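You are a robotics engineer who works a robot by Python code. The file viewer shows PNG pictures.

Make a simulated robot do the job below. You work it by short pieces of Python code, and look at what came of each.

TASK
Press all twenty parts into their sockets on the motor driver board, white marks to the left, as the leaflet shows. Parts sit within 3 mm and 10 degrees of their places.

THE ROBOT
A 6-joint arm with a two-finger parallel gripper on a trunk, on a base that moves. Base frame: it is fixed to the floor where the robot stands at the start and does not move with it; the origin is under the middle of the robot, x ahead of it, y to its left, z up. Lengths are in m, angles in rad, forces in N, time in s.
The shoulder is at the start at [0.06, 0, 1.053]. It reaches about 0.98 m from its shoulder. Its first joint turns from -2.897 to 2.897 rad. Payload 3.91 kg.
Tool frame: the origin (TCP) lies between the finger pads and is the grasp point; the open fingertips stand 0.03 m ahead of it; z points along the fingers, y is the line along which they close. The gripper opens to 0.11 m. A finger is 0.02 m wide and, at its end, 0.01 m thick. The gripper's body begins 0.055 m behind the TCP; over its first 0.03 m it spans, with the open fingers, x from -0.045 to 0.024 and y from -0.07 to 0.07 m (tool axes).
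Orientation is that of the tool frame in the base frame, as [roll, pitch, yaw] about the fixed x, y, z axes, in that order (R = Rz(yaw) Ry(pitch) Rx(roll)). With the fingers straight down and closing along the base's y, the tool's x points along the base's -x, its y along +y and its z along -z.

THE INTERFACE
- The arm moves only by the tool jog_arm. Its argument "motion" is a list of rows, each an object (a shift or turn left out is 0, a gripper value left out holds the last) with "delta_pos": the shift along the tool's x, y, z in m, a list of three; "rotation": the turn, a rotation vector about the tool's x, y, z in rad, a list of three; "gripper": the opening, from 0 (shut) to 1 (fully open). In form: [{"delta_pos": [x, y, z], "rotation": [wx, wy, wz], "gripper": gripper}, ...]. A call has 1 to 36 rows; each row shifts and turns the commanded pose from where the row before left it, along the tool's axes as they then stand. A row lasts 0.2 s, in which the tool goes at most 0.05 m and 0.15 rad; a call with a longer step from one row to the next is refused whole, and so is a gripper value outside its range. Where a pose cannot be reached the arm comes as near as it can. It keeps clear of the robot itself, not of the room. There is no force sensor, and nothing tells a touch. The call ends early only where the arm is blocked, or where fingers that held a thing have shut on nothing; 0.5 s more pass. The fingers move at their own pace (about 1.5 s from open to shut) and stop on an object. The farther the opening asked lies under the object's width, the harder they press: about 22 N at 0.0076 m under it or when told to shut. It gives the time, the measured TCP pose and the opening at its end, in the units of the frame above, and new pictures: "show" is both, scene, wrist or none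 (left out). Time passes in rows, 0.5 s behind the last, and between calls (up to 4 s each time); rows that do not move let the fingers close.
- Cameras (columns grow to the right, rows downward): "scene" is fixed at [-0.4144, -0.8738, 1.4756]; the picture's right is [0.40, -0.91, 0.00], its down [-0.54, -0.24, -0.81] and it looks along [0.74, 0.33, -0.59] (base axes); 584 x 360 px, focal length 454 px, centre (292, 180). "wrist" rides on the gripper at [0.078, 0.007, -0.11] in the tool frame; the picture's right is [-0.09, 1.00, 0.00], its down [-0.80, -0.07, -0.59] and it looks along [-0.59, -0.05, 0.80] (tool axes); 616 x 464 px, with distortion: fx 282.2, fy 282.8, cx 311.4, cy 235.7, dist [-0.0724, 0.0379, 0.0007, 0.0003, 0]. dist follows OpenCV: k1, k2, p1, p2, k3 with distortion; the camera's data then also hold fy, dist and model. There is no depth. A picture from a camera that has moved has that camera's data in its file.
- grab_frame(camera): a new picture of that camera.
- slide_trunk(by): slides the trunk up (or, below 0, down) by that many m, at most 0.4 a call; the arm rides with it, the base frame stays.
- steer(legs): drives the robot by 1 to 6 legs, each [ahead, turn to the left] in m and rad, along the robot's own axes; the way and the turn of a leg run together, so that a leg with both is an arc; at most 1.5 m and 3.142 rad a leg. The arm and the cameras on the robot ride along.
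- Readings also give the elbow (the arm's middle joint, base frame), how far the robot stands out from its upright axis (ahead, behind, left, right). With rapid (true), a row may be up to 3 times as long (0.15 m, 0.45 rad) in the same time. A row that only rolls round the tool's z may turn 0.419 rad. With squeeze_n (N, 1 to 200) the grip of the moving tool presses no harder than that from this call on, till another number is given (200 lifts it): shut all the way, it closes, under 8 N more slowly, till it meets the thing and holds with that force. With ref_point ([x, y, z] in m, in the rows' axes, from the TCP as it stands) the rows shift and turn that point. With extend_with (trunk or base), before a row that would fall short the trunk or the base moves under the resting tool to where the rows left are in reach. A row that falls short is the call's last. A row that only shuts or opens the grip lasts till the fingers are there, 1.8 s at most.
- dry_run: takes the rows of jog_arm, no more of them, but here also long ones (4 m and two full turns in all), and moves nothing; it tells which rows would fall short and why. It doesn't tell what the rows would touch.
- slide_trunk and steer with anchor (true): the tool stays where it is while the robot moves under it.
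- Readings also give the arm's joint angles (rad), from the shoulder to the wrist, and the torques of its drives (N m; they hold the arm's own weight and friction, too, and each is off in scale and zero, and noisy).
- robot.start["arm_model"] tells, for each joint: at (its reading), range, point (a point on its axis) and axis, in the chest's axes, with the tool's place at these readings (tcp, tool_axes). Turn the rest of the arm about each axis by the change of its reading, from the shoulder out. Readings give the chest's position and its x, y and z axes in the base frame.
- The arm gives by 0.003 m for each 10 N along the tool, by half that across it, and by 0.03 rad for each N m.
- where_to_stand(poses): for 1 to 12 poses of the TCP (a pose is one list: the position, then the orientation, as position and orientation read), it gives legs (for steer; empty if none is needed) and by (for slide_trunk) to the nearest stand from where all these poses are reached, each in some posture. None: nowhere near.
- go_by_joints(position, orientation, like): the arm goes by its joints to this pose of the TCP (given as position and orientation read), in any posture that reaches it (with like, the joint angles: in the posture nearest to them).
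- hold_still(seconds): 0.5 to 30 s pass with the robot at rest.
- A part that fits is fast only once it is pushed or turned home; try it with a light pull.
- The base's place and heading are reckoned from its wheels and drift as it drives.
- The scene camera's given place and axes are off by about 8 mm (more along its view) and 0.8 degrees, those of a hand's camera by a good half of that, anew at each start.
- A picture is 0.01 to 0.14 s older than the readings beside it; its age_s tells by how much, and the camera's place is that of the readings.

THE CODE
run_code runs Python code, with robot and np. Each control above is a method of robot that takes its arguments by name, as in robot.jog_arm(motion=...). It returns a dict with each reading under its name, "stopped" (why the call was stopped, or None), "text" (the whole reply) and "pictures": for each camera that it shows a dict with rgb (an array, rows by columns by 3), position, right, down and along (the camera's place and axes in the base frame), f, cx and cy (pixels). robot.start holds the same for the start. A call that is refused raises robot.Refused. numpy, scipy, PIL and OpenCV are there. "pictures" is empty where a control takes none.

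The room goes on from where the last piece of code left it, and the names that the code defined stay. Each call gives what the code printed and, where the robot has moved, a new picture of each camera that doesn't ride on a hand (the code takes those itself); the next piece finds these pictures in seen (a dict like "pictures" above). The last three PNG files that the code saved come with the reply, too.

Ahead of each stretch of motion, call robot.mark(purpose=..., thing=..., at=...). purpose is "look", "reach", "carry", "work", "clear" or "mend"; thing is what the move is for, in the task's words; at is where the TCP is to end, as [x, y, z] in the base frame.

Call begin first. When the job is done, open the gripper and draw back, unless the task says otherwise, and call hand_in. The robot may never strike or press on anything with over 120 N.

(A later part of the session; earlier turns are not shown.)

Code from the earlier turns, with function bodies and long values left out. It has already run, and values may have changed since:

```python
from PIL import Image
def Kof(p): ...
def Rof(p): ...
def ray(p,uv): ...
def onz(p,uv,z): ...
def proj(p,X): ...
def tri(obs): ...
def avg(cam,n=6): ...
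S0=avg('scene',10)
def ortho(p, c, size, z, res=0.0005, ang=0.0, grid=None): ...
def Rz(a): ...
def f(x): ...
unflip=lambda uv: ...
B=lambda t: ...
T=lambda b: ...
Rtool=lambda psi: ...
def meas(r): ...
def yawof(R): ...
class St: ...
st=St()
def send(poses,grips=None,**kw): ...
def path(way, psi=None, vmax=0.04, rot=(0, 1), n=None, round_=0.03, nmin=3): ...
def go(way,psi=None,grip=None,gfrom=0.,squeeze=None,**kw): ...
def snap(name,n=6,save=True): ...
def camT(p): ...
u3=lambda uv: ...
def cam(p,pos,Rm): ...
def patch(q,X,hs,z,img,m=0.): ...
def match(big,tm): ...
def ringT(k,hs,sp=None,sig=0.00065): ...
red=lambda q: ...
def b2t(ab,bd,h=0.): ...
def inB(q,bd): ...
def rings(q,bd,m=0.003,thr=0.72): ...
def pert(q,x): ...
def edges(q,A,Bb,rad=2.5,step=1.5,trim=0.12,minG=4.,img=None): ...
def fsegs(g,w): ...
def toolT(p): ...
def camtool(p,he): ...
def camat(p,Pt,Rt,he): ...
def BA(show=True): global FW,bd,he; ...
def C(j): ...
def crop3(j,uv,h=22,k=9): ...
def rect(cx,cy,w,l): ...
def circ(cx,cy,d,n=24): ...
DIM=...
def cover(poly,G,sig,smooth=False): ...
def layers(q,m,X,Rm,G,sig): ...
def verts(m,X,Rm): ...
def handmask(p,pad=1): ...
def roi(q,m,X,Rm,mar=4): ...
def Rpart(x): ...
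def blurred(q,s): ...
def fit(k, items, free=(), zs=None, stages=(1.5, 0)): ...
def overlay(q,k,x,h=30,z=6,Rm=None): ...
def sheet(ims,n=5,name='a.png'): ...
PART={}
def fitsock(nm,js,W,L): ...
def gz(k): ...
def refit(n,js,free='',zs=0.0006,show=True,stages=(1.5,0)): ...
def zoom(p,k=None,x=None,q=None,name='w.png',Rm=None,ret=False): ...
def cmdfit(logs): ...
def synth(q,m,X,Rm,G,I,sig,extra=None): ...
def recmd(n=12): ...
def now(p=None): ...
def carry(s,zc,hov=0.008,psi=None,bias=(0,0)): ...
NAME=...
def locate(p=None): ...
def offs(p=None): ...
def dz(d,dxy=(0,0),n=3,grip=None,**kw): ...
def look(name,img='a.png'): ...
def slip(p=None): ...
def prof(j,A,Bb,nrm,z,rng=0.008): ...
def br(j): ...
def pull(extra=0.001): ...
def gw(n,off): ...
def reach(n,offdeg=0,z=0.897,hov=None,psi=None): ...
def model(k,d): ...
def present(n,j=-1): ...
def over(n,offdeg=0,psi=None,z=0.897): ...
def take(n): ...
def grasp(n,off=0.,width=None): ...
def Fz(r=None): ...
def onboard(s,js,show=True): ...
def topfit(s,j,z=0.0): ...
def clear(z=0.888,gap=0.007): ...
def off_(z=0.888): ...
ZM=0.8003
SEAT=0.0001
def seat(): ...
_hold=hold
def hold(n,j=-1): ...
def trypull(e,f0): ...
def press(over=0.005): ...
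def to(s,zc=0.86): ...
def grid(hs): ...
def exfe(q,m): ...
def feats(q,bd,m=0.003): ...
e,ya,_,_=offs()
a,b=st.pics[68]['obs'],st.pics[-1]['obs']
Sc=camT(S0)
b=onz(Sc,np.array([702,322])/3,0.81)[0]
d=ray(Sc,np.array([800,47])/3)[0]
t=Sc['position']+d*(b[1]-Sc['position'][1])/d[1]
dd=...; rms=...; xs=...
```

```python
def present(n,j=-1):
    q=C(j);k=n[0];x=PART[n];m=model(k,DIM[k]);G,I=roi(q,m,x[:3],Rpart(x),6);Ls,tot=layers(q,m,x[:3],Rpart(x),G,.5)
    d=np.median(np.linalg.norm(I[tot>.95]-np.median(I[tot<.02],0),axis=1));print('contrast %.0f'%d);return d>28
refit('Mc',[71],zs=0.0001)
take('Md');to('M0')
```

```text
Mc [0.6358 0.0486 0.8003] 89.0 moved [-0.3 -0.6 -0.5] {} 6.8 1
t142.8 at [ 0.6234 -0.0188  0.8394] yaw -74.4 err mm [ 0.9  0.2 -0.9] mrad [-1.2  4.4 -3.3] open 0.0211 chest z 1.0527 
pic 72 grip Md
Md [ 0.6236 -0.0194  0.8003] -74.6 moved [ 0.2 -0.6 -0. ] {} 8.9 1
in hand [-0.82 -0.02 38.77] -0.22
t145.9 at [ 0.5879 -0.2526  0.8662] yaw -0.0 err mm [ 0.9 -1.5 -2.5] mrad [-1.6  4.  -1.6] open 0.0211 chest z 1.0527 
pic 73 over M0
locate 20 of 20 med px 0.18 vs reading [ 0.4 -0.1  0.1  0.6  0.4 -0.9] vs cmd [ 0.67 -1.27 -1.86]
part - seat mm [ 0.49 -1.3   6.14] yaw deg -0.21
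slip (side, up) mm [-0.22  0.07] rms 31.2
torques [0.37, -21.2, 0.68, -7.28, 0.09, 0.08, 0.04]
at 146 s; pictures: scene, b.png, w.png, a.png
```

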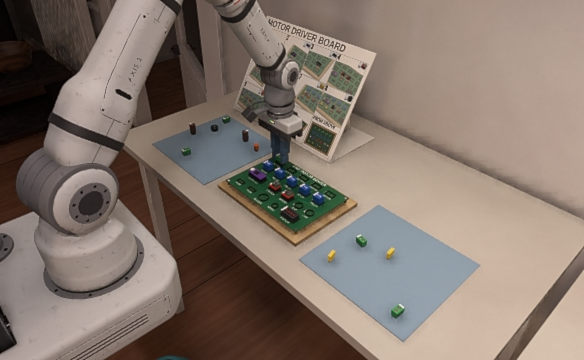

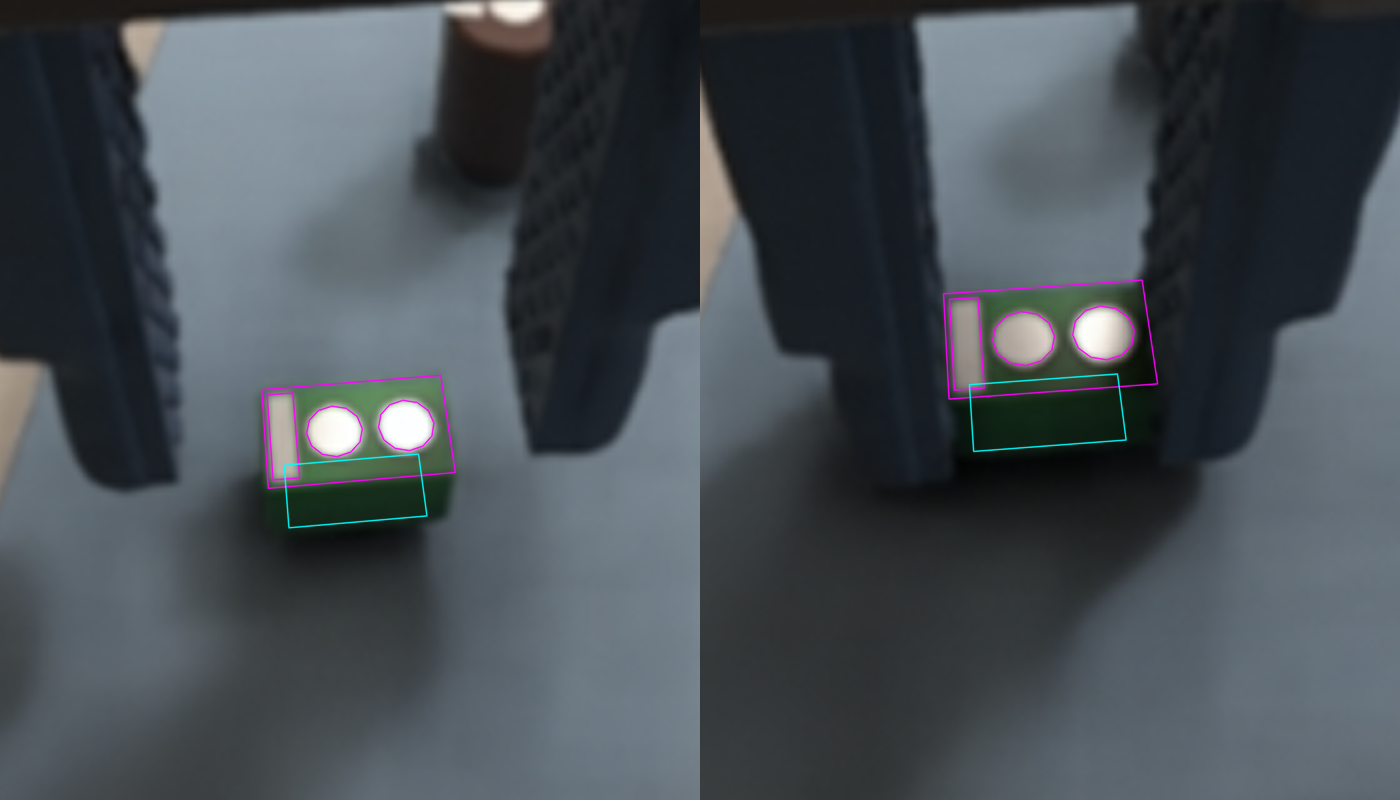

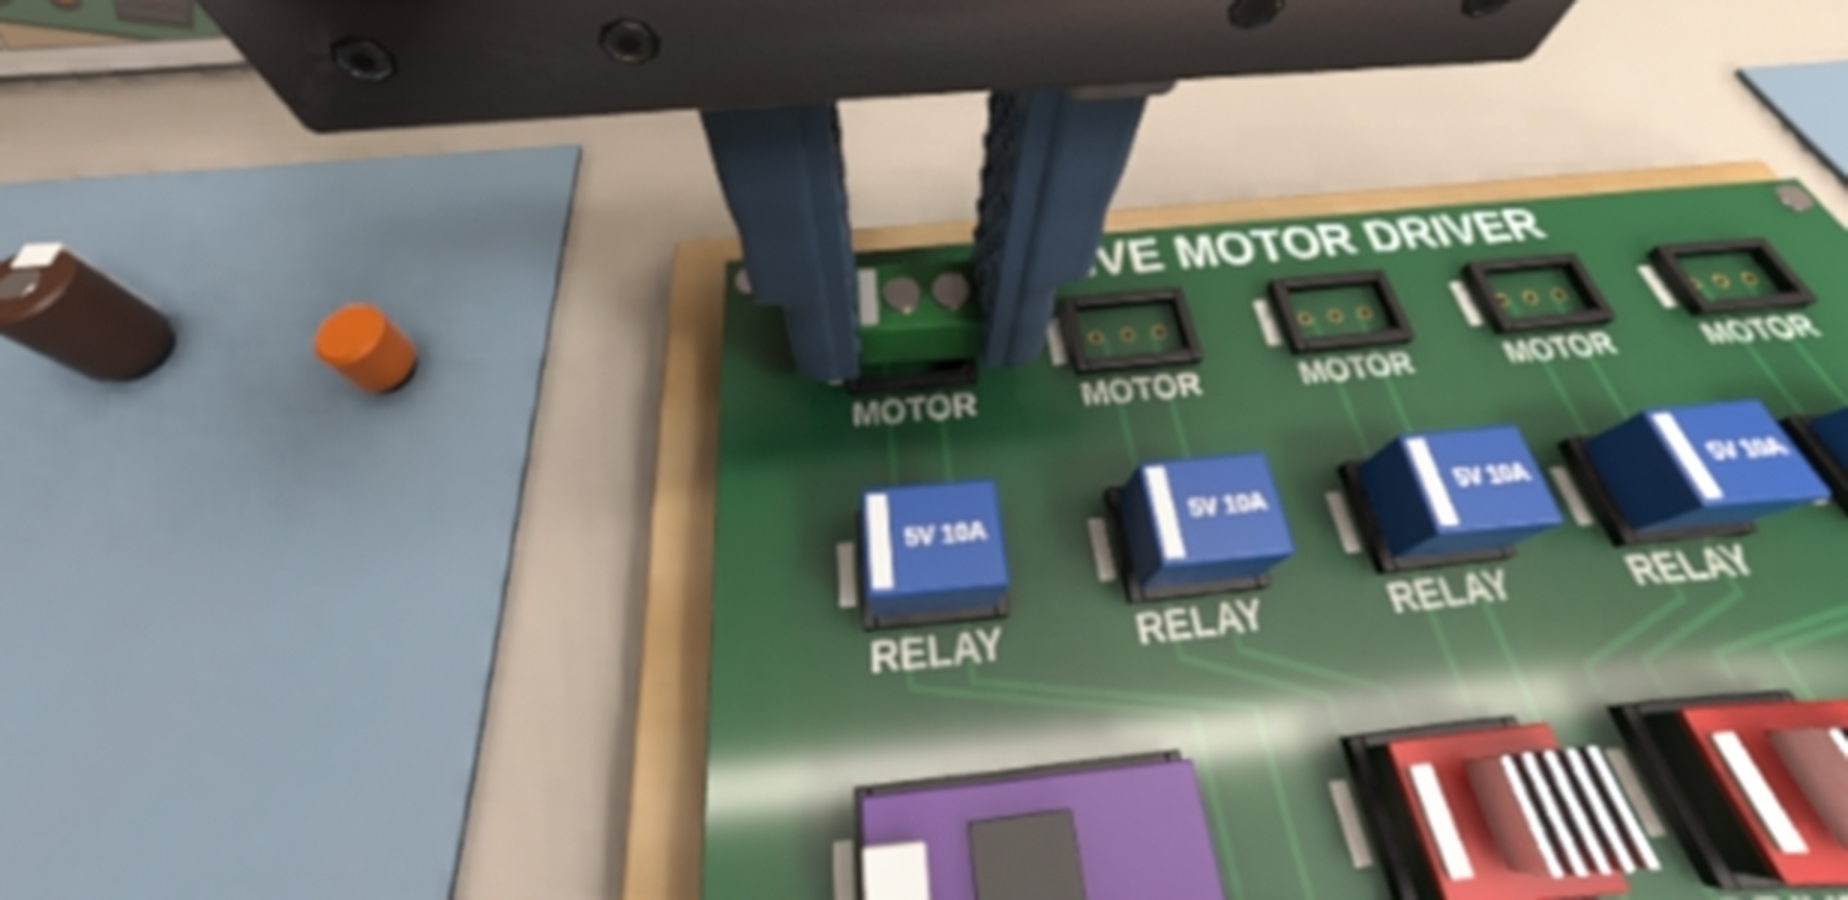

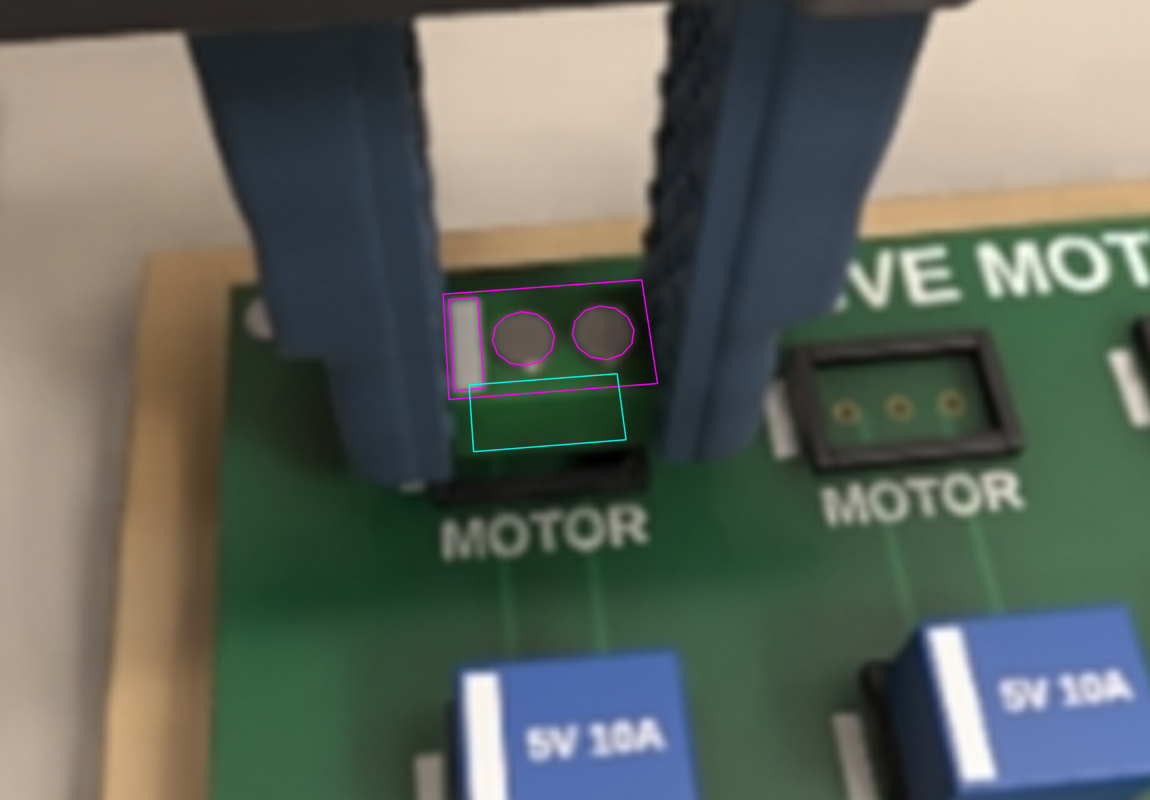

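```python
assert seat()
off_();recmd(20);over('Mc');take('Mc');to('M1')
```

```text
part - seat mm [ 0.49 -1.3   6.14] yaw deg -0.21
t147.2 at [ 0.5872 -0.2508  0.8599] yaw -0.2 err mm [ 0.7 -1.   2.3] mrad [-3.6 -1.  -4.6] open 0.0211 chest z 1.0529 
torques [-2.67, -16.32, 0.34, -4.15, 0.61, 0.5, 0.07]
pic 74 press M0
locate 20 of 20 med px 0.18 vs reading [ 0.3 -0.3  0.6  0.  -0.1 -0.2] vs cmd [ 1.09 -1.09  2.83]
part - seat mm [ 0.62 -0.01 -0.21] yaw deg -0.27
slip (side, up) mm [-0.22  0.13] rms 30.0
press force 8.7 N
t148.1 at [ 0.5872 -0.2508  0.86  ] yaw -0.2 err mm [ 0.7 -1.  -1.5] mrad [-5.6  1.  -4.6] open 0.0211 chest z 1.0526 
torques [-2.33, -21.66, 0.58, -6.18, 0.66, 0.83, 0.03]
pic 75 pull M0
locate 19 of 19 med px 0.18 vs reading [ 0.4 -0.2  0.4  0.3 -0.6 -0.2] vs cmd [ 1.14 -1.05 -1.09]
part - seat mm [ 0.63 -0.01 -0.23] yaw deg -0.27
pull force 2.3 N
FAST rise -0.02 mm
t149.9 at [ 0.5873 -0.2499  0.8888] yaw 0.4 err mm [ 0.7 -0.1  0.8] mrad [-3.6  2.   5.4] open 0.0279 chest z 1.0527 
pic 76 cleared M0
locate 22 of 22 med px 0.14 vs reading [-0.5 -0.2 -0.5  0.3 -0.7 -1. ] vs cmd [-0.77 -0.69  0.47]
M0 76 cleared M0 [0.06 0.04 0.  ] deg -1.4 slope [ 0.48 -0.05] rms 6.7
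recmd [-0.2 -0.2 -0.5 -0.  -0.2  1. ]
t153.1 at [0.6368 0.0473 0.8579] yaw 89.0 err mm [ 1.  -1.3 -0.6] mrad [ 0.   0.6 -0.5] open 0.0362 chest z 1.0527 
pic 77 over Mc
Mc [0.6361 0.0483 0.8003] 88.9 moved [ 0.3 -0.3 -0. ] {} 6.6 1
contrast 41
t154.9 at [0.637  0.0494 0.8393] yaw 89.0 err mm [ 1.3  0.7 -1. ] mrad [0.  2.6 1.6] open 0.021 chest z 1.0527 
pic 78 grip Mc
Mc [0.6375 0.0488 0.8003] 92.5 moved [ 0.   0.5 -0. ] {} 7.7 1
in hand [ 0.05 -0.04 39.5 ] 3.62
t159.0 at [ 0.588  -0.2943  0.8692] yaw -3.4 err mm [ 0.1  0.7 -0.2] mrad [2.6 0.8 2.6] open 0.021 chest z 1.0527 
pic 79 over M1
locate 20 of 20 med px 0.14 vs reading [ 0.1 -0.4 -0.3 -0.2  1.  -1.3] vs cmd [-0.26  0.07 -0.32]
part - seat mm [-0.38  0.15  7.68] yaw deg 0.02
slip (side, up) mm [0.1  0.05] rms 11.1
torques [0.11, -20.72, 0.73, -7.35, 0.01, 0.1, 0.04]
at 159 s; pictures: scene, b.png, w.png, a.png
```

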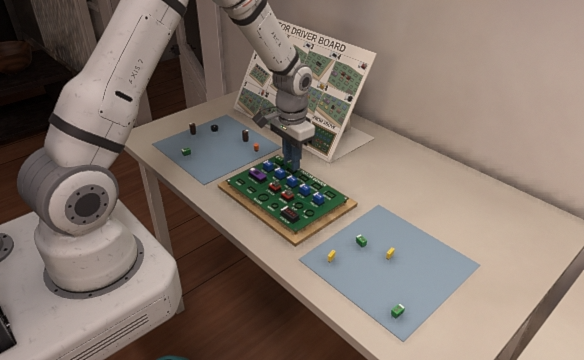

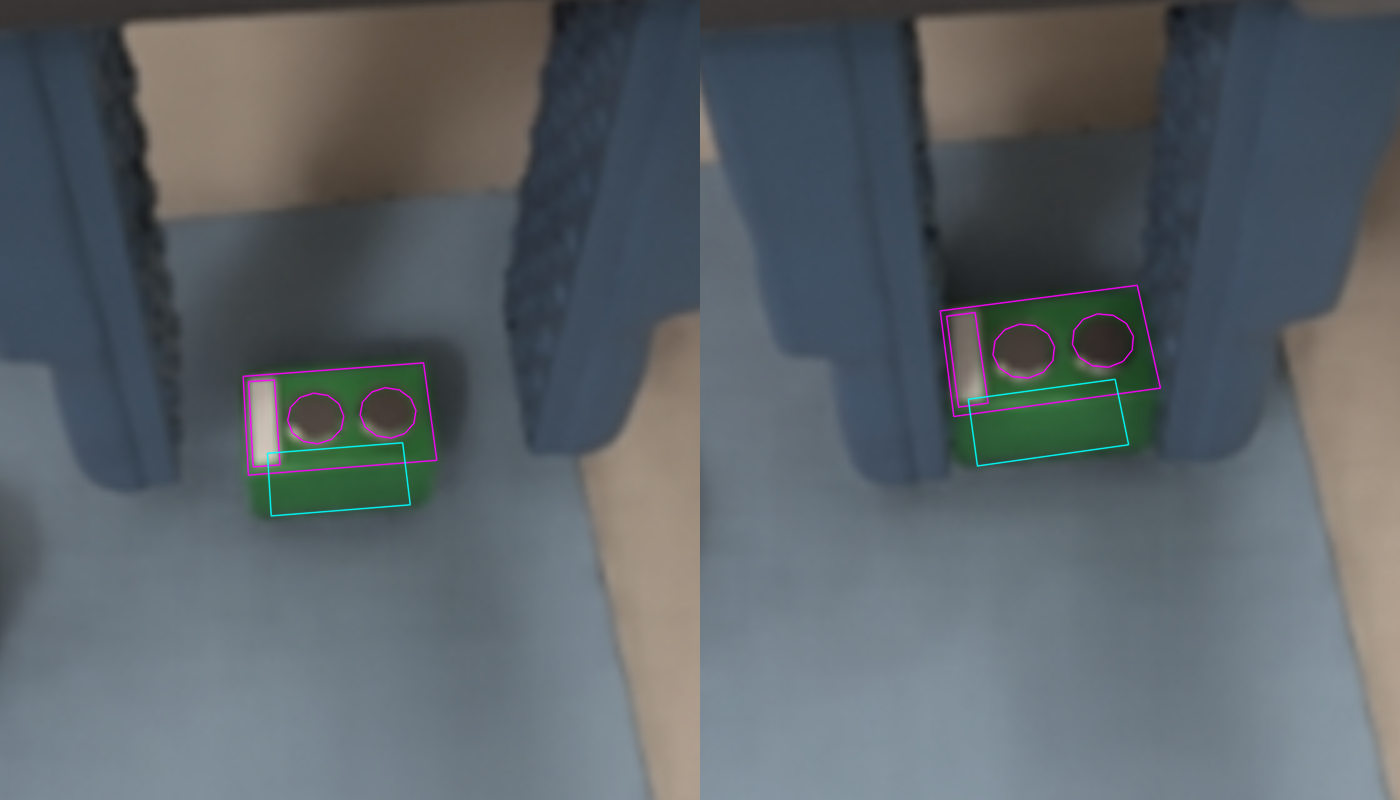

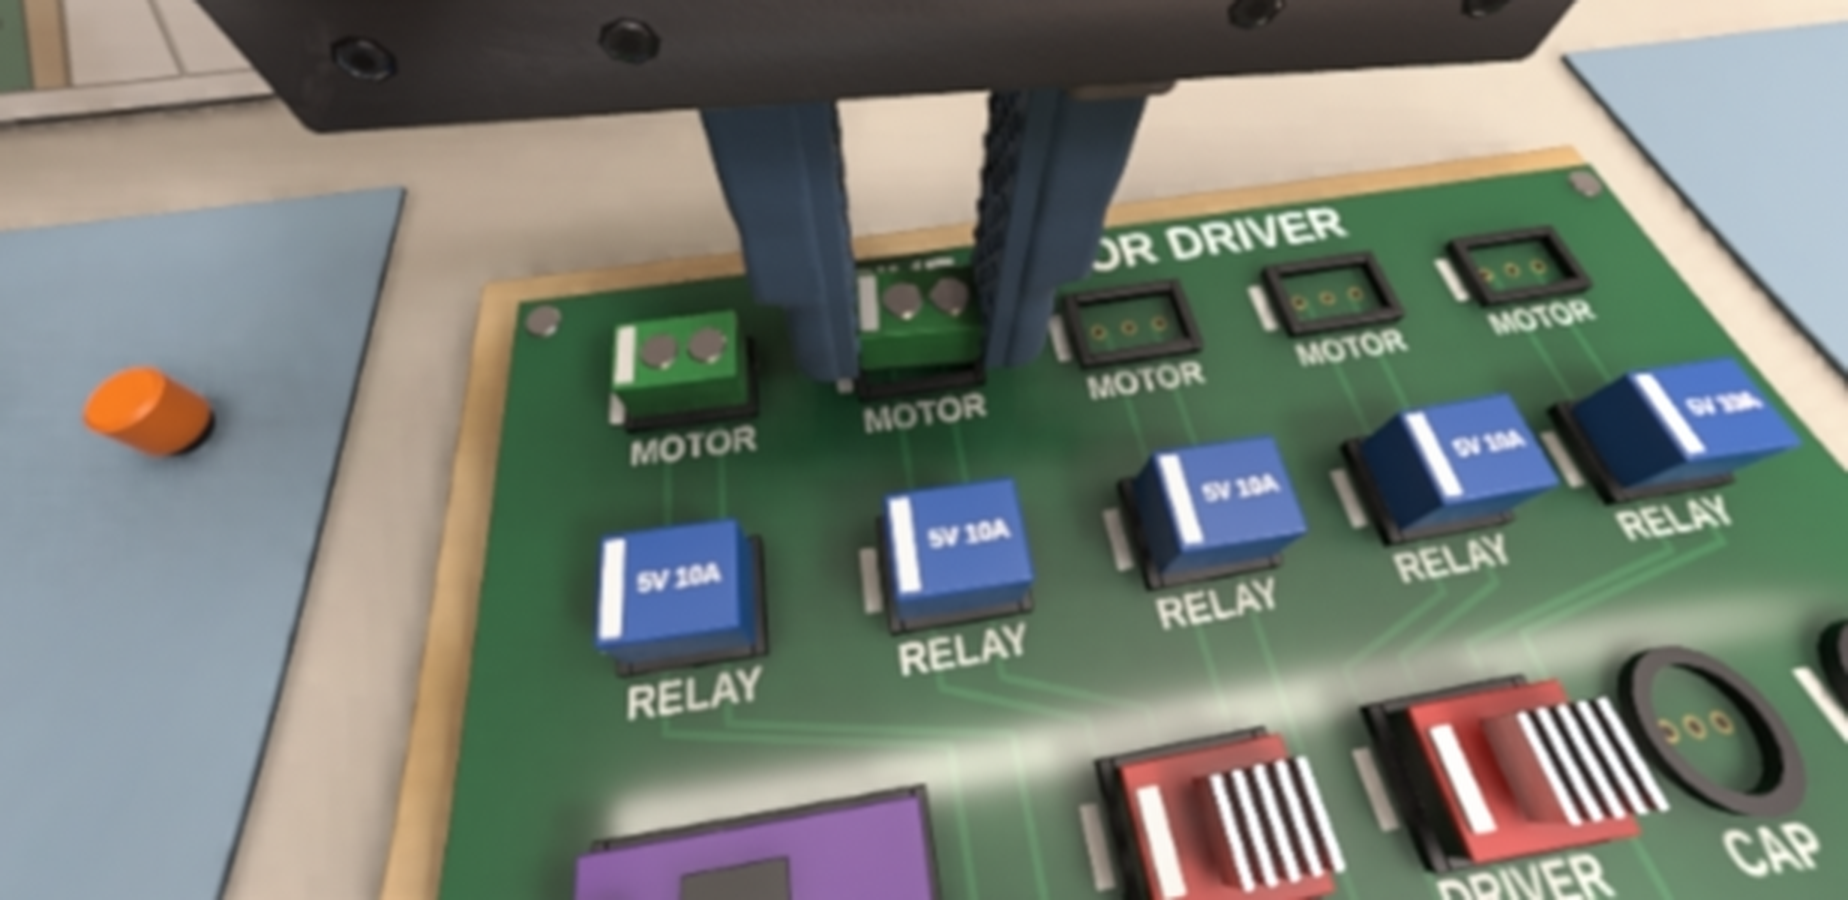

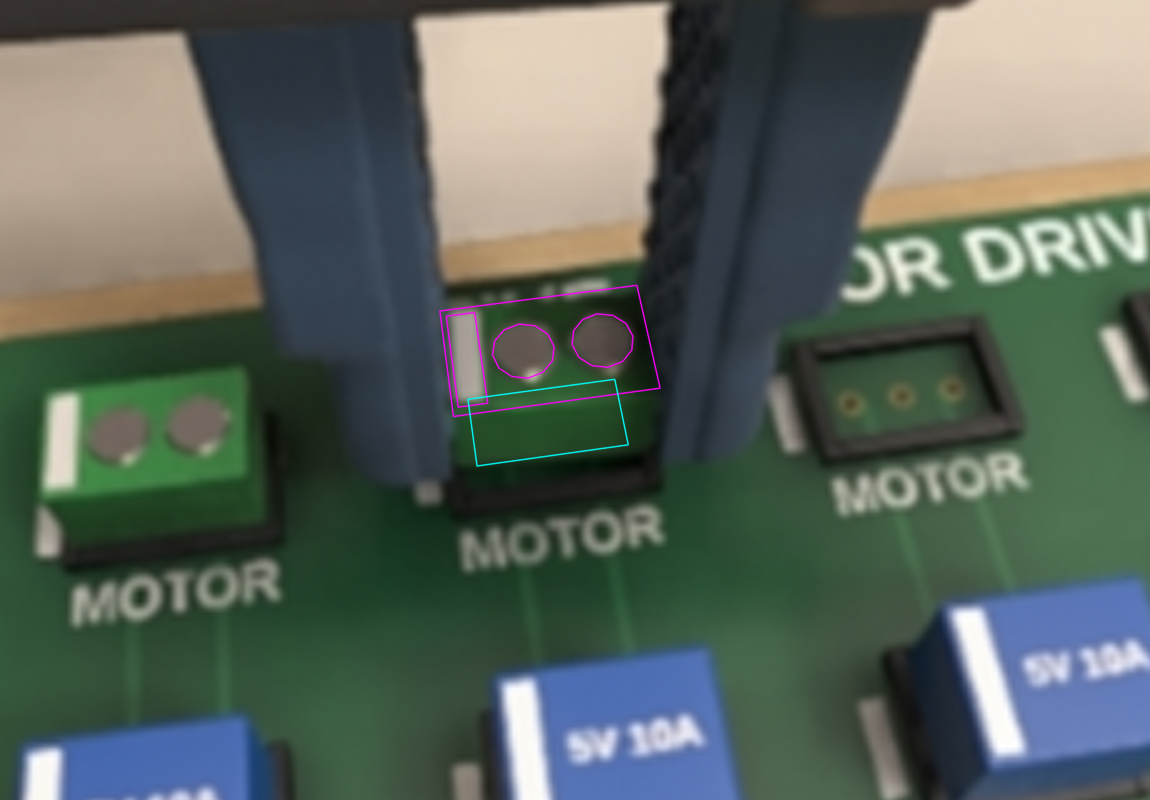

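```python
def hold(n,j=-1):
    _hold(n,j);assert abs(st.hp[1])<0.0009;st.hp[1]=0
    if n[0] in'RMF':
        q=np.round(st.hyaw/(np.pi/2))*np.pi/2;assert abs(st.hyaw-q)<0.1;st.hR=st.hR@Rz(q-st.hyaw);st.hyaw=q
def press(over=0.0055):
    e,ya,X,Rm=offs();assert np.linalg.norm(e[:2])<0.004 and 0.005<e[2]<0.011,e
    if st.s[0] in'BS' or abs(ya)<0.006: ya=0
    assert abs(ya)<0.09
    robot.mark(purpose='work',thing='press the %s into its socket'%NAME[st.s[0]],at=list(B(now()[0]-e+[0,0,SEAT])))
    c=T(st.P);h=e[2];Rn=Rz(-ya)@st.R;st.psi-=ya
    ps=[(B(c+[-e[0]*f,-e[1]*f,z-h]),Rn) for f,z in [(0.85,max(h-0.0015,0.0054)),(0.95,0.0044),(0.9,0.0012),(0.85,SEAT-over/2),(0.8,SEAT-over)]]
    r=send(ps);st.log[-1]['contact']=True;print('torques',r['joint torques'])
    o=look('press '+st.s);slip();return o
hold('Mc',78)
ok=seat()
if ok: off_()
```

```text
in hand [ 0.05 -0.04 39.5 ] 3.62
part - seat mm [-0.38  0.15  7.68] yaw deg -3.60
t160.1 at [ 0.5881 -0.2949  0.8618] yaw 0.0 err mm [-0.2  0.2  5.5] mrad [ 3.6  0.  -0.2] open 0.021 chest z 1.0527 
torques [1.97, -14.1, 0.47, -4.09, -0.17, -0.12, 0.03]
pic 80 press M1
locate 19 of 19 med px 0.16 vs reading [ 0.1  0.5 -0.1 -0.8  1.1  0.3] vs cmd [-0.12  0.06  5.32]
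part - seat mm [0.13 0.03 0.24] yaw deg -0.14
slip (side, up) mm [0.1  0.12] rms 10.9
press force 13.3 N
t160.8 at [ 0.5882 -0.2949  0.8618] yaw 0.0 err mm [-0.1  0.2  0.3] mrad [ 3.6  2.  -0.2] open 0.021 chest z 1.0527 
torques [1.76, -19.18, 0.55, -7.64, -0.28, -0.44, 0.03]
pic 81 pull M1
locate 19 of 19 med px 0.17 vs reading [-0.2 -0.5  0.2 -1.   0.7 -0.6] vs cmd [-0.05  0.03  0.13]
part - seat mm [0.13 0.02 0.23] yaw deg -0.14
pull force -4.0 N
t161.2 at [ 0.5882 -0.2949  0.8618] yaw -0.1 err mm [-0.1  0.2 -1.7] mrad [ 3.6  2.  -2.2] open 0.021 chest z 1.0526 
torques [1.19, -23.8, 0.69, -8.94, -0.35, -0.27, 0.07]
pic 82 pull M1
locate 19 of 19 med px 0.17 vs reading [-0.2 -0.5  0.2 -1.1  1.8  0.4] vs cmd [ 0.03  0.04 -1.85]
part - seat mm [0.13 0.02 0.25] yaw deg -0.15
pull force 5.5 N
FAST rise 0.01 mm
t162.6 at [ 0.5894 -0.2974  0.8859] yaw -0.1 err mm [ 1.1 -2.3 -2.1] mrad [ 3.6 -0.  -2.2] open 0.0282 chest z 1.0528 
pic 83 cleared M1
locate 22 of 22 med px 0.14 vs reading [-0.2  0.3  0.5 -0.7  2.5 -0. ] vs cmd [ 0.61 -1.75 -0.89]
M1 83 cleared M1 [-0.04 -0.05  0.  ] deg -0.8 slope [ 0.46 -0.04] rms 9.5
at 163 s; pictures: scene, a.png
```

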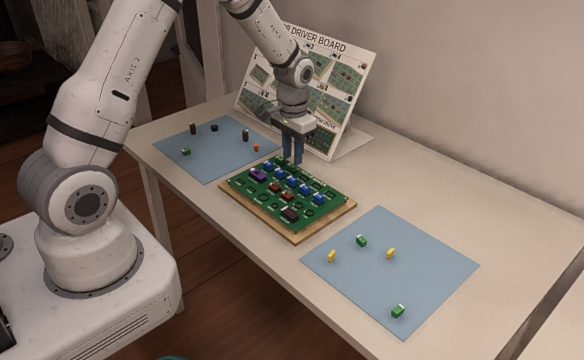

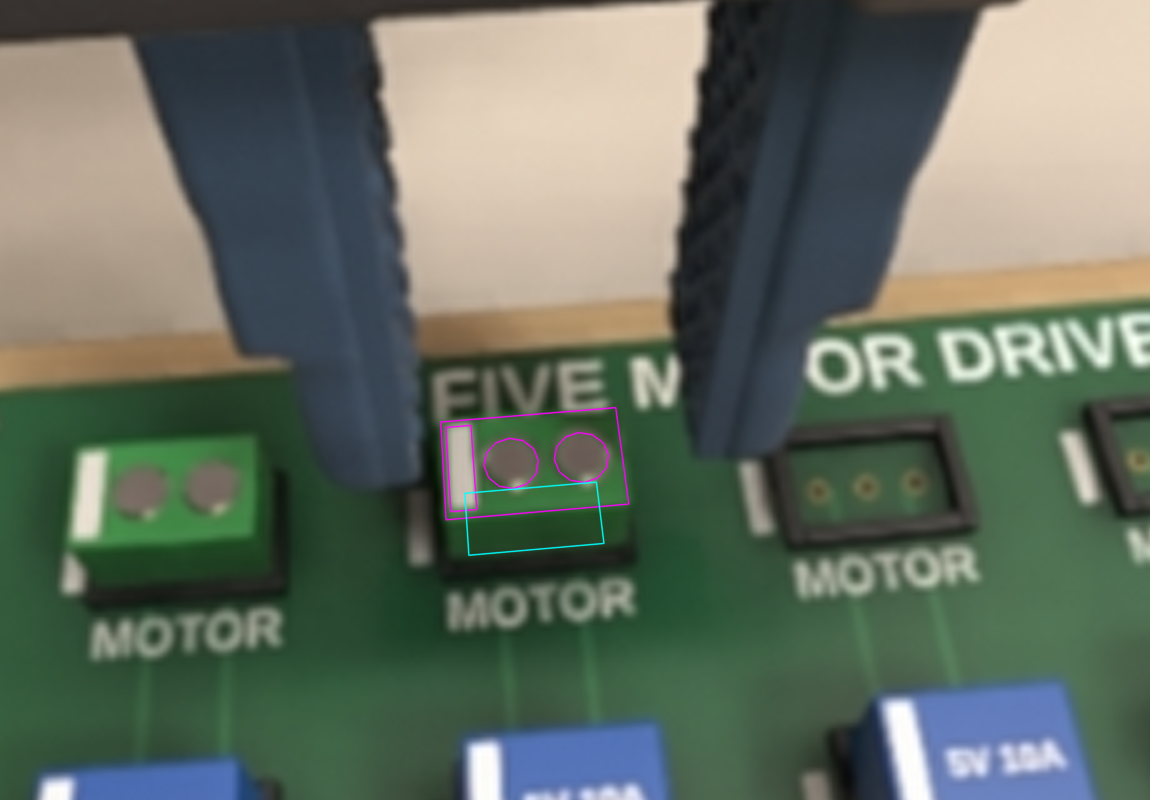

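```python
def trypull(e,f0):
    F=Fz();p=st.pics[-1];lag=(p['tP']-T(p['cP']))[2];neutral=0.6*(lag-f0)+0.4*F*0.00032
    e2,_=pull(neutral+0.0006-lag-0.0002);print('pull force %.1f N'%-Fz())
    for i in range(2):
        if e2[2]-e[2]<0.0003 and -Fz()<1.3:
            dz(min((2.6+Fz())*0.00028,0.0011),n=1);e2,_=look('pull '+st.s);print('pull force %.1f N'%-Fz())
    ok=e2[2]-e[2]<0.0003 and -Fz()>=1.3;print('FAST' if ok else 'LOOSE','rise %.2f mm'%((e2[2]-e[2])*1000));return ok
over('Me');take('Me');to('M2')
```

```text
t165.5 at [ 0.4493 -0.022   0.8573] yaw 81.7 err mm [-0.8  1.2 -1.2] mrad [-1.5  3.8 -6. ] open 0.0358 chest z 1.0528 
pic 84 over Me
Me [ 0.4489 -0.0237  0.8003] 82.2 moved [-1.1 -0.4  2.2] {} 7.0 1
contrast 49
t167.3 at [ 0.4503 -0.0237  0.8401] yaw 82.2 err mm [ 1.2  0.2 -0.2] mrad [ 6.  -0.2 -5.1] open 0.0211 chest z 1.0528 
pic 85 grip Me
Me [ 0.4502 -0.0233  0.8003] 86.0 moved [ 0.1  0.6 -0. ] {} 8.4 1
in hand [-0.2   0.02 40.03] 3.85
t170.8 at [ 0.5882 -0.3393  0.8703] yaw 0.0 err mm [ 0.5 -0.3  0.4] mrad [ 0.6  1.  -0.6] open 0.0211 chest z 1.0528 
pic 86 over M2
locate 19 of 19 med px 0.18 vs reading [ 0.3 -0.6 -0.6 -0.2  0.6  0.6] vs cmd [-0.33 -0.9  -1.15]
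part - seat mm [-0.35 -0.85  6.85] yaw deg 0.03
slip (side, up) mm [ 0.05 -0.06] rms 14.5
torques [-0.04, -20.88, 0.51, -6.75, -0.03, 0.06, 0.02]
at 171 s; pictures: scene, b.png, w.png, a.png
```

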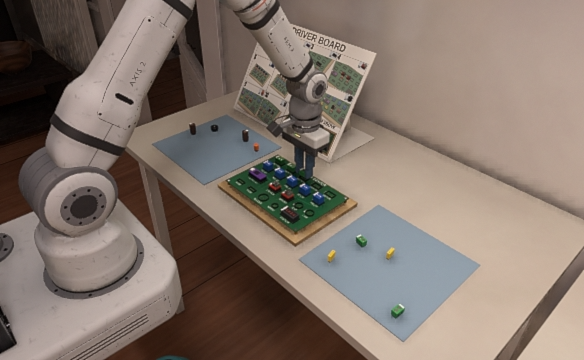

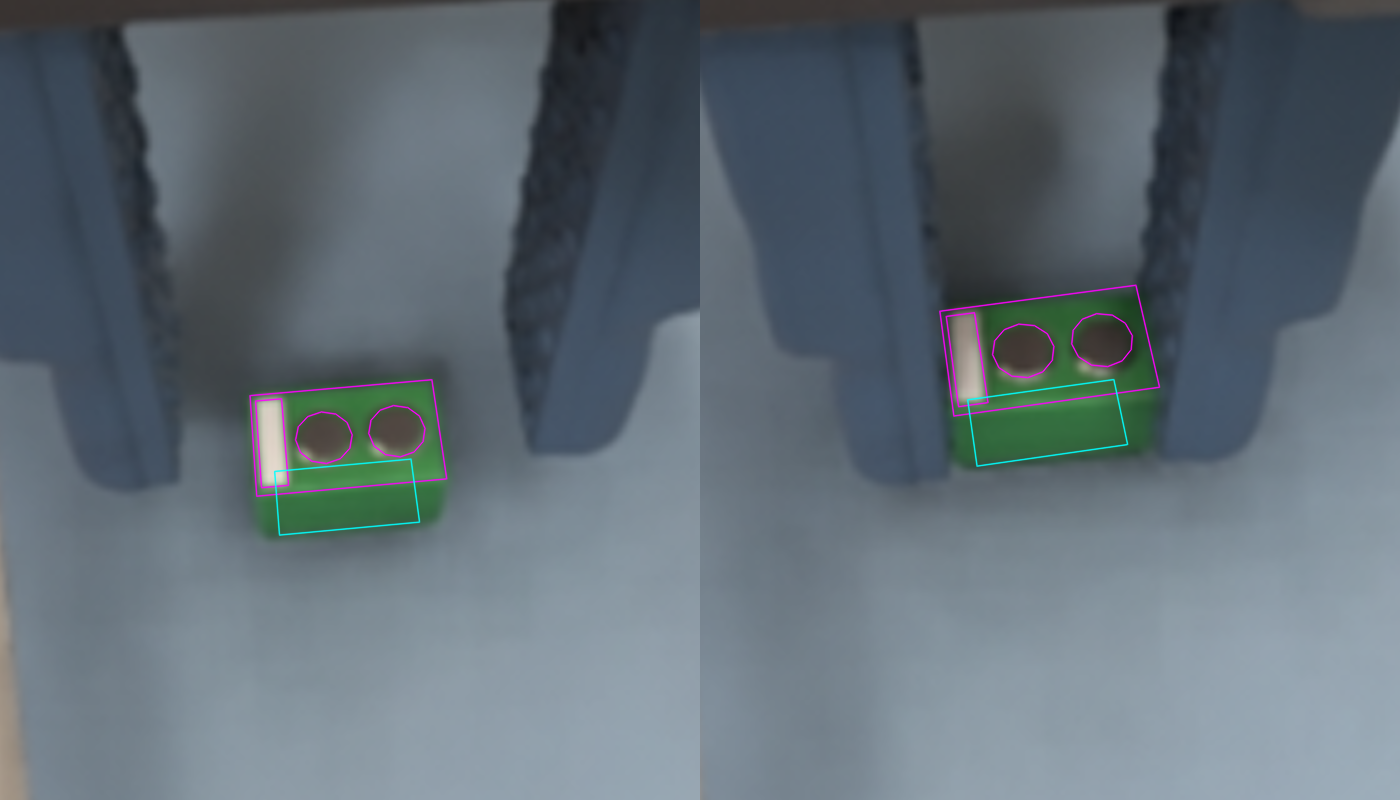

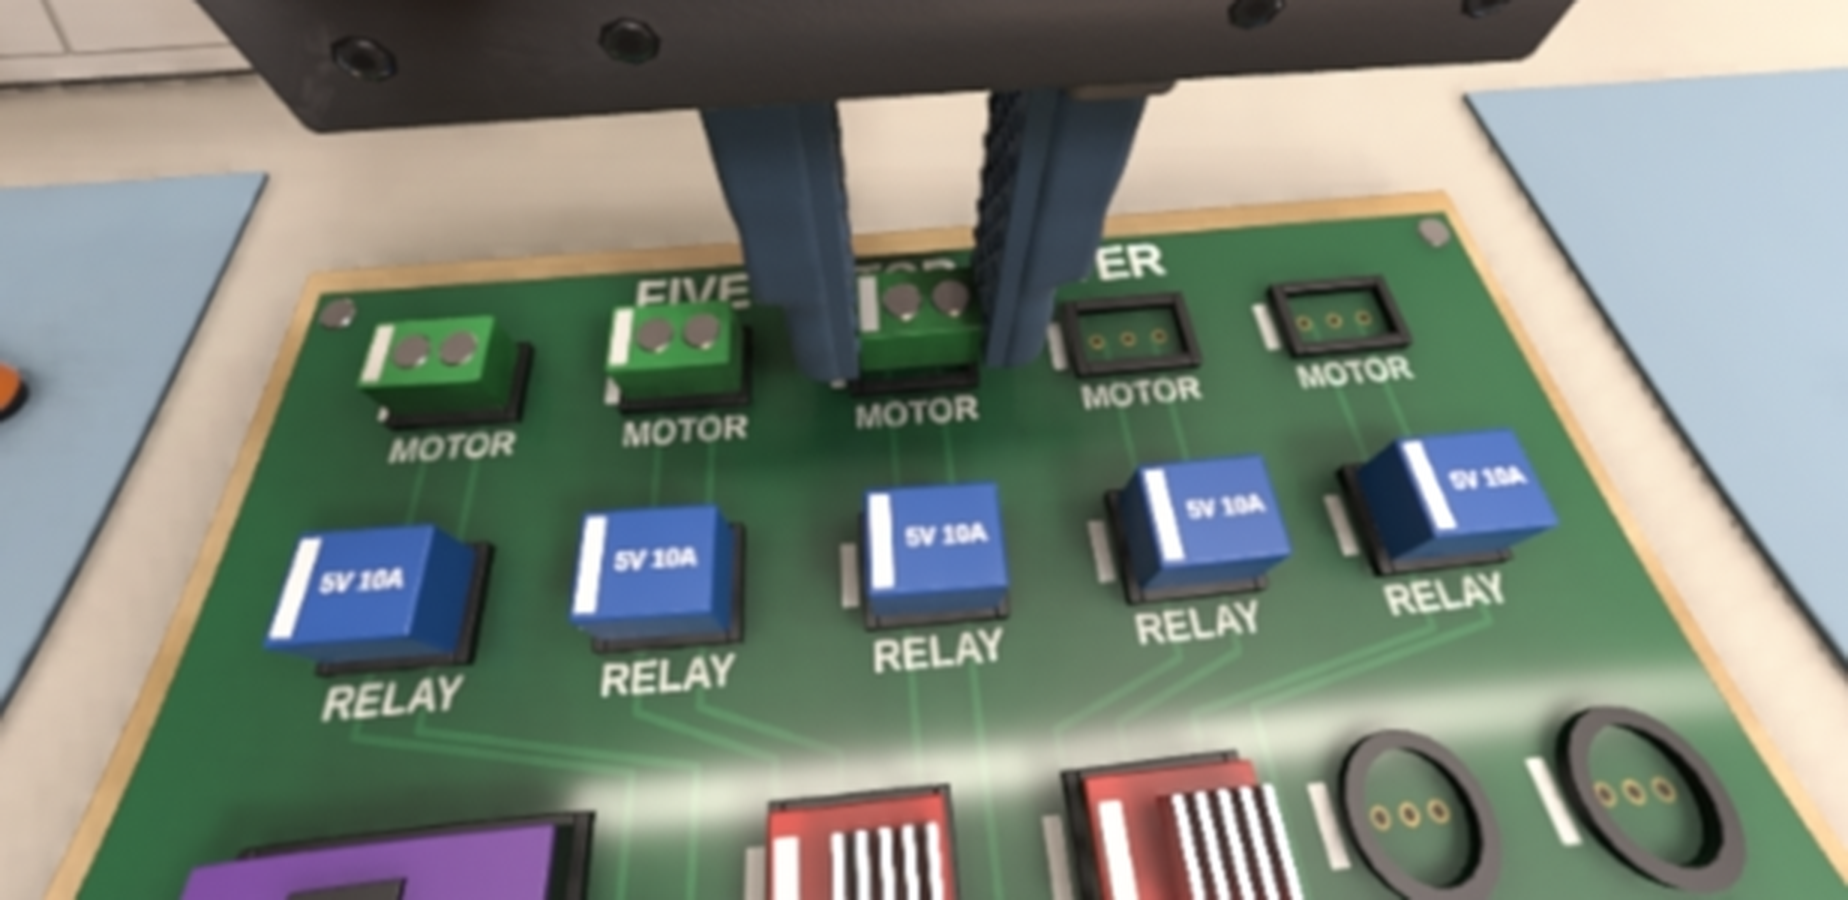

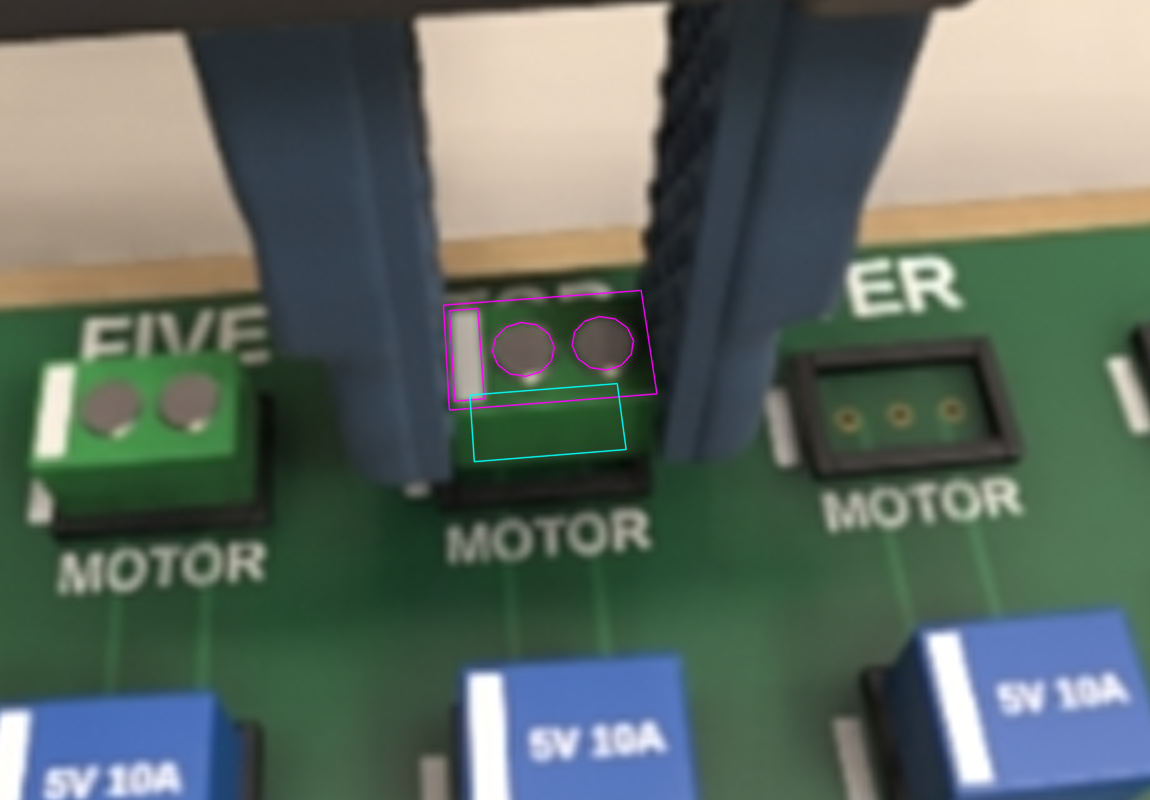

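```python
import os
def to(s,zc=0.86):
    r=carry(s,zc,hov=0.008,psi=getattr(st,'ppsi',None));st.ppsi=None
    p=snap('over '+s,save=False);locate();e,ya,X,Rm=offs();slip();print('torques',r['joint torques']);st.free=r['joint torques']
    im=np.hstack([np.array(Image.open('b.png')),zoom(p,s[0],X,Rm=Rm,ret=True)[:,200:900]])[100:700];Image.fromarray(im).resize((1680,480),Image.LANCZOS).save('a.png')
    for f_ in('b.png','w.png'):
        if os.path.exists(f_): os.remove(f_)
assert seat()
off_();over('Ma');take('Ma');to('M3')
```

```text
part - seat mm [-0.35 -0.85  6.85] yaw deg 0.03
t172.0 at [ 0.5894 -0.3401  0.862 ] yaw 0.2 err mm [ 1.3 -1.8  4.3] mrad [ 0.6 -3.   2.4] open 0.0211 chest z 1.0523 
torques [0.7, -15.36, 0.74, -5.43, 0.15, -0.4, -0.02]
pic 87 press M2
locate 18 of 18 med px 0.21 vs reading [-0.2  0.4 -0.2 -0.3  0.5 -1.1] vs cmd [ 0.37 -0.69  3.81]
part - seat mm [ 0.74 -0.02 -0.44] yaw deg 0.06
slip (side, up) mm [ 0.06 -0.01] rms 14.5
press force 11.8 N
t172.7 at [ 0.5895 -0.34    0.862 ] yaw 0.1 err mm [ 1.5 -1.7 -0.8] mrad [-0.6 -0.   1.4] open 0.0211 chest z 1.0521 
torques [-1.04, -21.29, 0.65, -8.55, 0.29, -0.48, 0.05]
pic 88 pull M2
locate 18 of 18 med px 0.21 vs reading [-0.3  0.2 -0.4 -0.7  0.9 -0.6] vs cmd [ 0.48 -0.65 -1.26]
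part - seat mm [ 0.74 -0.01 -0.42] yaw deg 0.05
pull force -0.3 N
t173.0 at [ 0.5895 -0.34    0.862 ] yaw 0.1 err mm [ 1.5 -1.7 -1.6] mrad [-0.6 -0.   1.4] open 0.0211 chest z 1.0522 
torques [-0.98, -23.87, 0.65, -9.11, 0.28, -0.19, 0.03]
pic 89 pull M2
locate 18 of 18 med px 0.22 vs reading [-0.3  0.2 -0.4 -0.7  0.9 -0.7] vs cmd [ 0.48 -0.65 -2.07]
part - seat mm [ 0.74 -0.01 -0.42] yaw deg 0.05
pull force 5.3 N
FAST rise 0.02 mm
t174.5 at [ 0.5857 -0.3395  0.8864] yaw 0.1 err mm [-2.3 -1.2 -1.6] mrad [-0.6 -0.   1.4] open 0.028 chest z 1.0523 
pic 90 cleared M2
locate 19 of 19 med px 0.19 vs reading [ 1.1 -0.3  0.1 -0.8  0.7 -0.3] vs cmd [-1.4  -0.9  -1.66]
M2 90 cleared M2 [-0.03 -0.02  0.  ] deg -1.2 slope [ 0.48 -0.05] rms 10.3
t176.8 at [ 0.5372 -0.5685  0.8585] yaw -9.7 err mm [ 2.3 -1.3  0. ] mrad [0.6 7.  0.9] open 0.0357 chest z 1.0524 
pic 91 over Ma
Ma [ 0.5357 -0.5672  0.8003] -10.6 moved [ 0.8 -0.   0. ] {} 8.1 1
contrast 52
t178.7 at [ 0.5371 -0.5674  0.8406] yaw -10.8 err mm [ 1.9 -0.7  0.3] mrad [ 1.7  5.8 -3.7] open 0.021 chest z 1.0523 
pic 92 grip Ma
Ma [ 0.5363 -0.5673  0.8003] -10.3 moved [ 0.6 -0.3  0. ] {} 8.6 1
in hand [ 0.3  -0.14 40.32] 0.55
t181.1 at [ 0.5883 -0.3843  0.8687] yaw -0.0 err mm [ 0.  -1.3 -1.5] mrad [ 0.4  3.  -1.6] open 0.021 chest z 1.0524 
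pic 93 over M3
locate 15 of 15 med px 0.18 vs reading [ 0.2  0.3 -0.6 -2.5  0.1 -0.5] vs cmd [-0.78 -0.98 -2.14]
part - seat mm [-0.9  -1.08  5.86] yaw deg -0.11
slip (side, up) mm [0.01 0.03] rms 5.6
torques [0.04, -20.78, 0.56, -7.58, -0.01, 0.15, 0.05]
at 181 s; pictures: scene, a.png
```

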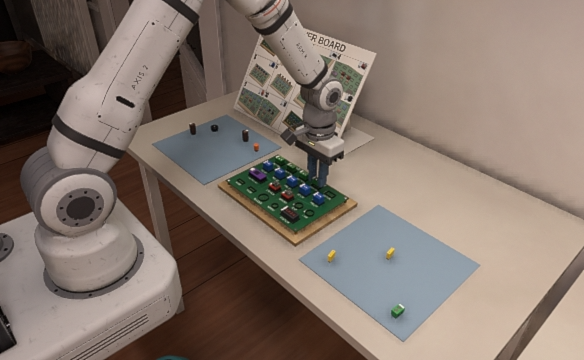

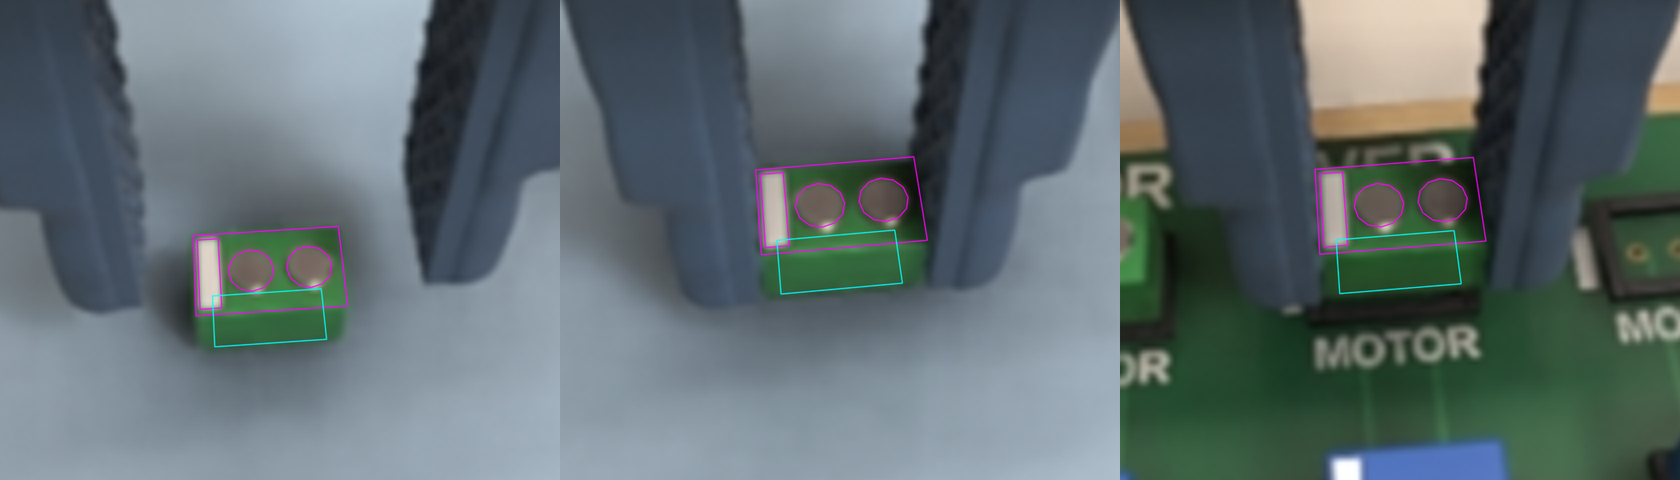

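```python
assert seat()
off_();recmd(14);over('Mb');take('Mb');to('M4')
```

```text
part - seat mm [-0.9  -1.08  5.86] yaw deg -0.11
t182.3 at [ 0.5879 -0.3817  0.8615] yaw -0.0 err mm [-1.1  0.5  2.6] mrad [-1.6  1.  -1.6] open 0.021 chest z 1.0524 
torques [-0.86, -16.54, 0.32, -5.08, 0.09, 0.28, 0.08]
pic 94 press M3
locate 13 of 13 med px 0.20 vs reading [ 0.1 -0.7 -0.2 -2.   0.2 -0.5] vs cmd [ 0.08 -0.8   2.39]
part - seat mm [ 0.76 -0.08 -0.88] yaw deg -0.13
slip (side, up) mm [0.01 0.09] rms 6.1
press force 8.1 N
t183.1 at [ 0.588  -0.3817  0.8615] yaw -0.2 err mm [-1.   0.4 -1.8] mrad [-5.6  3.  -3.6] open 0.021 chest z 1.0522 
torques [-0.64, -22.49, 0.44, -8.83, 0.34, -0.05, 0.0]
pic 95 pull M3
locate 13 of 13 med px 0.19 vs reading [ 0.1 -0.6  0.1 -1.2  0.2  0.7] vs cmd [ 0.19 -0.71 -1.94]
part - seat mm [ 0.76 -0.07 -0.85] yaw deg -0.12
pull force 3.0 N
FAST rise 0.02 mm
t184.9 at [ 0.5894 -0.3818  0.8881] yaw 0.1 err mm [0.5 0.4 0.1] mrad [ 2.6 -3.   1.4] open 0.0279 chest z 1.0523 
pic 96 cleared M3
locate 19 of 19 med px 0.13 vs reading [-0.3  0.1 -0.2 -1.1  0.2 -2.5] vs cmd [ 0.02  0.31 -0.02]
M3 96 cleared M3 [-0.07 -0.03  0.  ] deg -1.4 slope [ 0.46 -0.06] rms 10.5
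recmd [ 0.4 -0.7 -0.6  0.9  1.6 -0.3]
t188.4 at [ 0.4435 -0.7265  0.8581] yaw -94.1 err mm [-1.9  1.4 -0.4] mrad [1.3 3.5 2.9] open 0.036 chest z 1.0523 
pic 97 over Mb
Mb [ 0.4469 -0.7277  0.8003] -93.5 moved [ 1.6  0.2 -0. ] {} 7.6 1
contrast 128
t190.0 at [ 0.4483 -0.7275  0.8403] yaw -93.5 err mm [1.  0.6 0. ] mrad [0.2 2.6 1.9] open 0.0214 chest z 1.0523 
pic 98 grip Mb
Mb [ 0.4472 -0.7284  0.8003] -94.7 moved [-0.  -0.7 -0. ] {} 9.9 1
in hand [-0.84  0.   40.22] -1.22
t194.1 at [ 0.5868 -0.4266  0.8689] yaw -0.2 err mm [-0.4  0.4 -1.2] mrad [-0.4 -3.  -3.6] open 0.0209 chest z 1.0523 
pic 99 over M4
locate 10 of 10 med px 0.12 vs reading [-0.7 -0.5  0.4 -2.   0.2 -0.2] vs cmd [-1.01 -0.13 -1.04]
part - seat mm [-0.87 -0.22  6.97] yaw deg -0.18
slip (side, up) mm [-0.1   0.15] rms 30.0
torques [0.2, -19.77, 0.6, -7.61, 0.04, 0.04, 0.11]
at 194 s; pictures: scene, a.png
```

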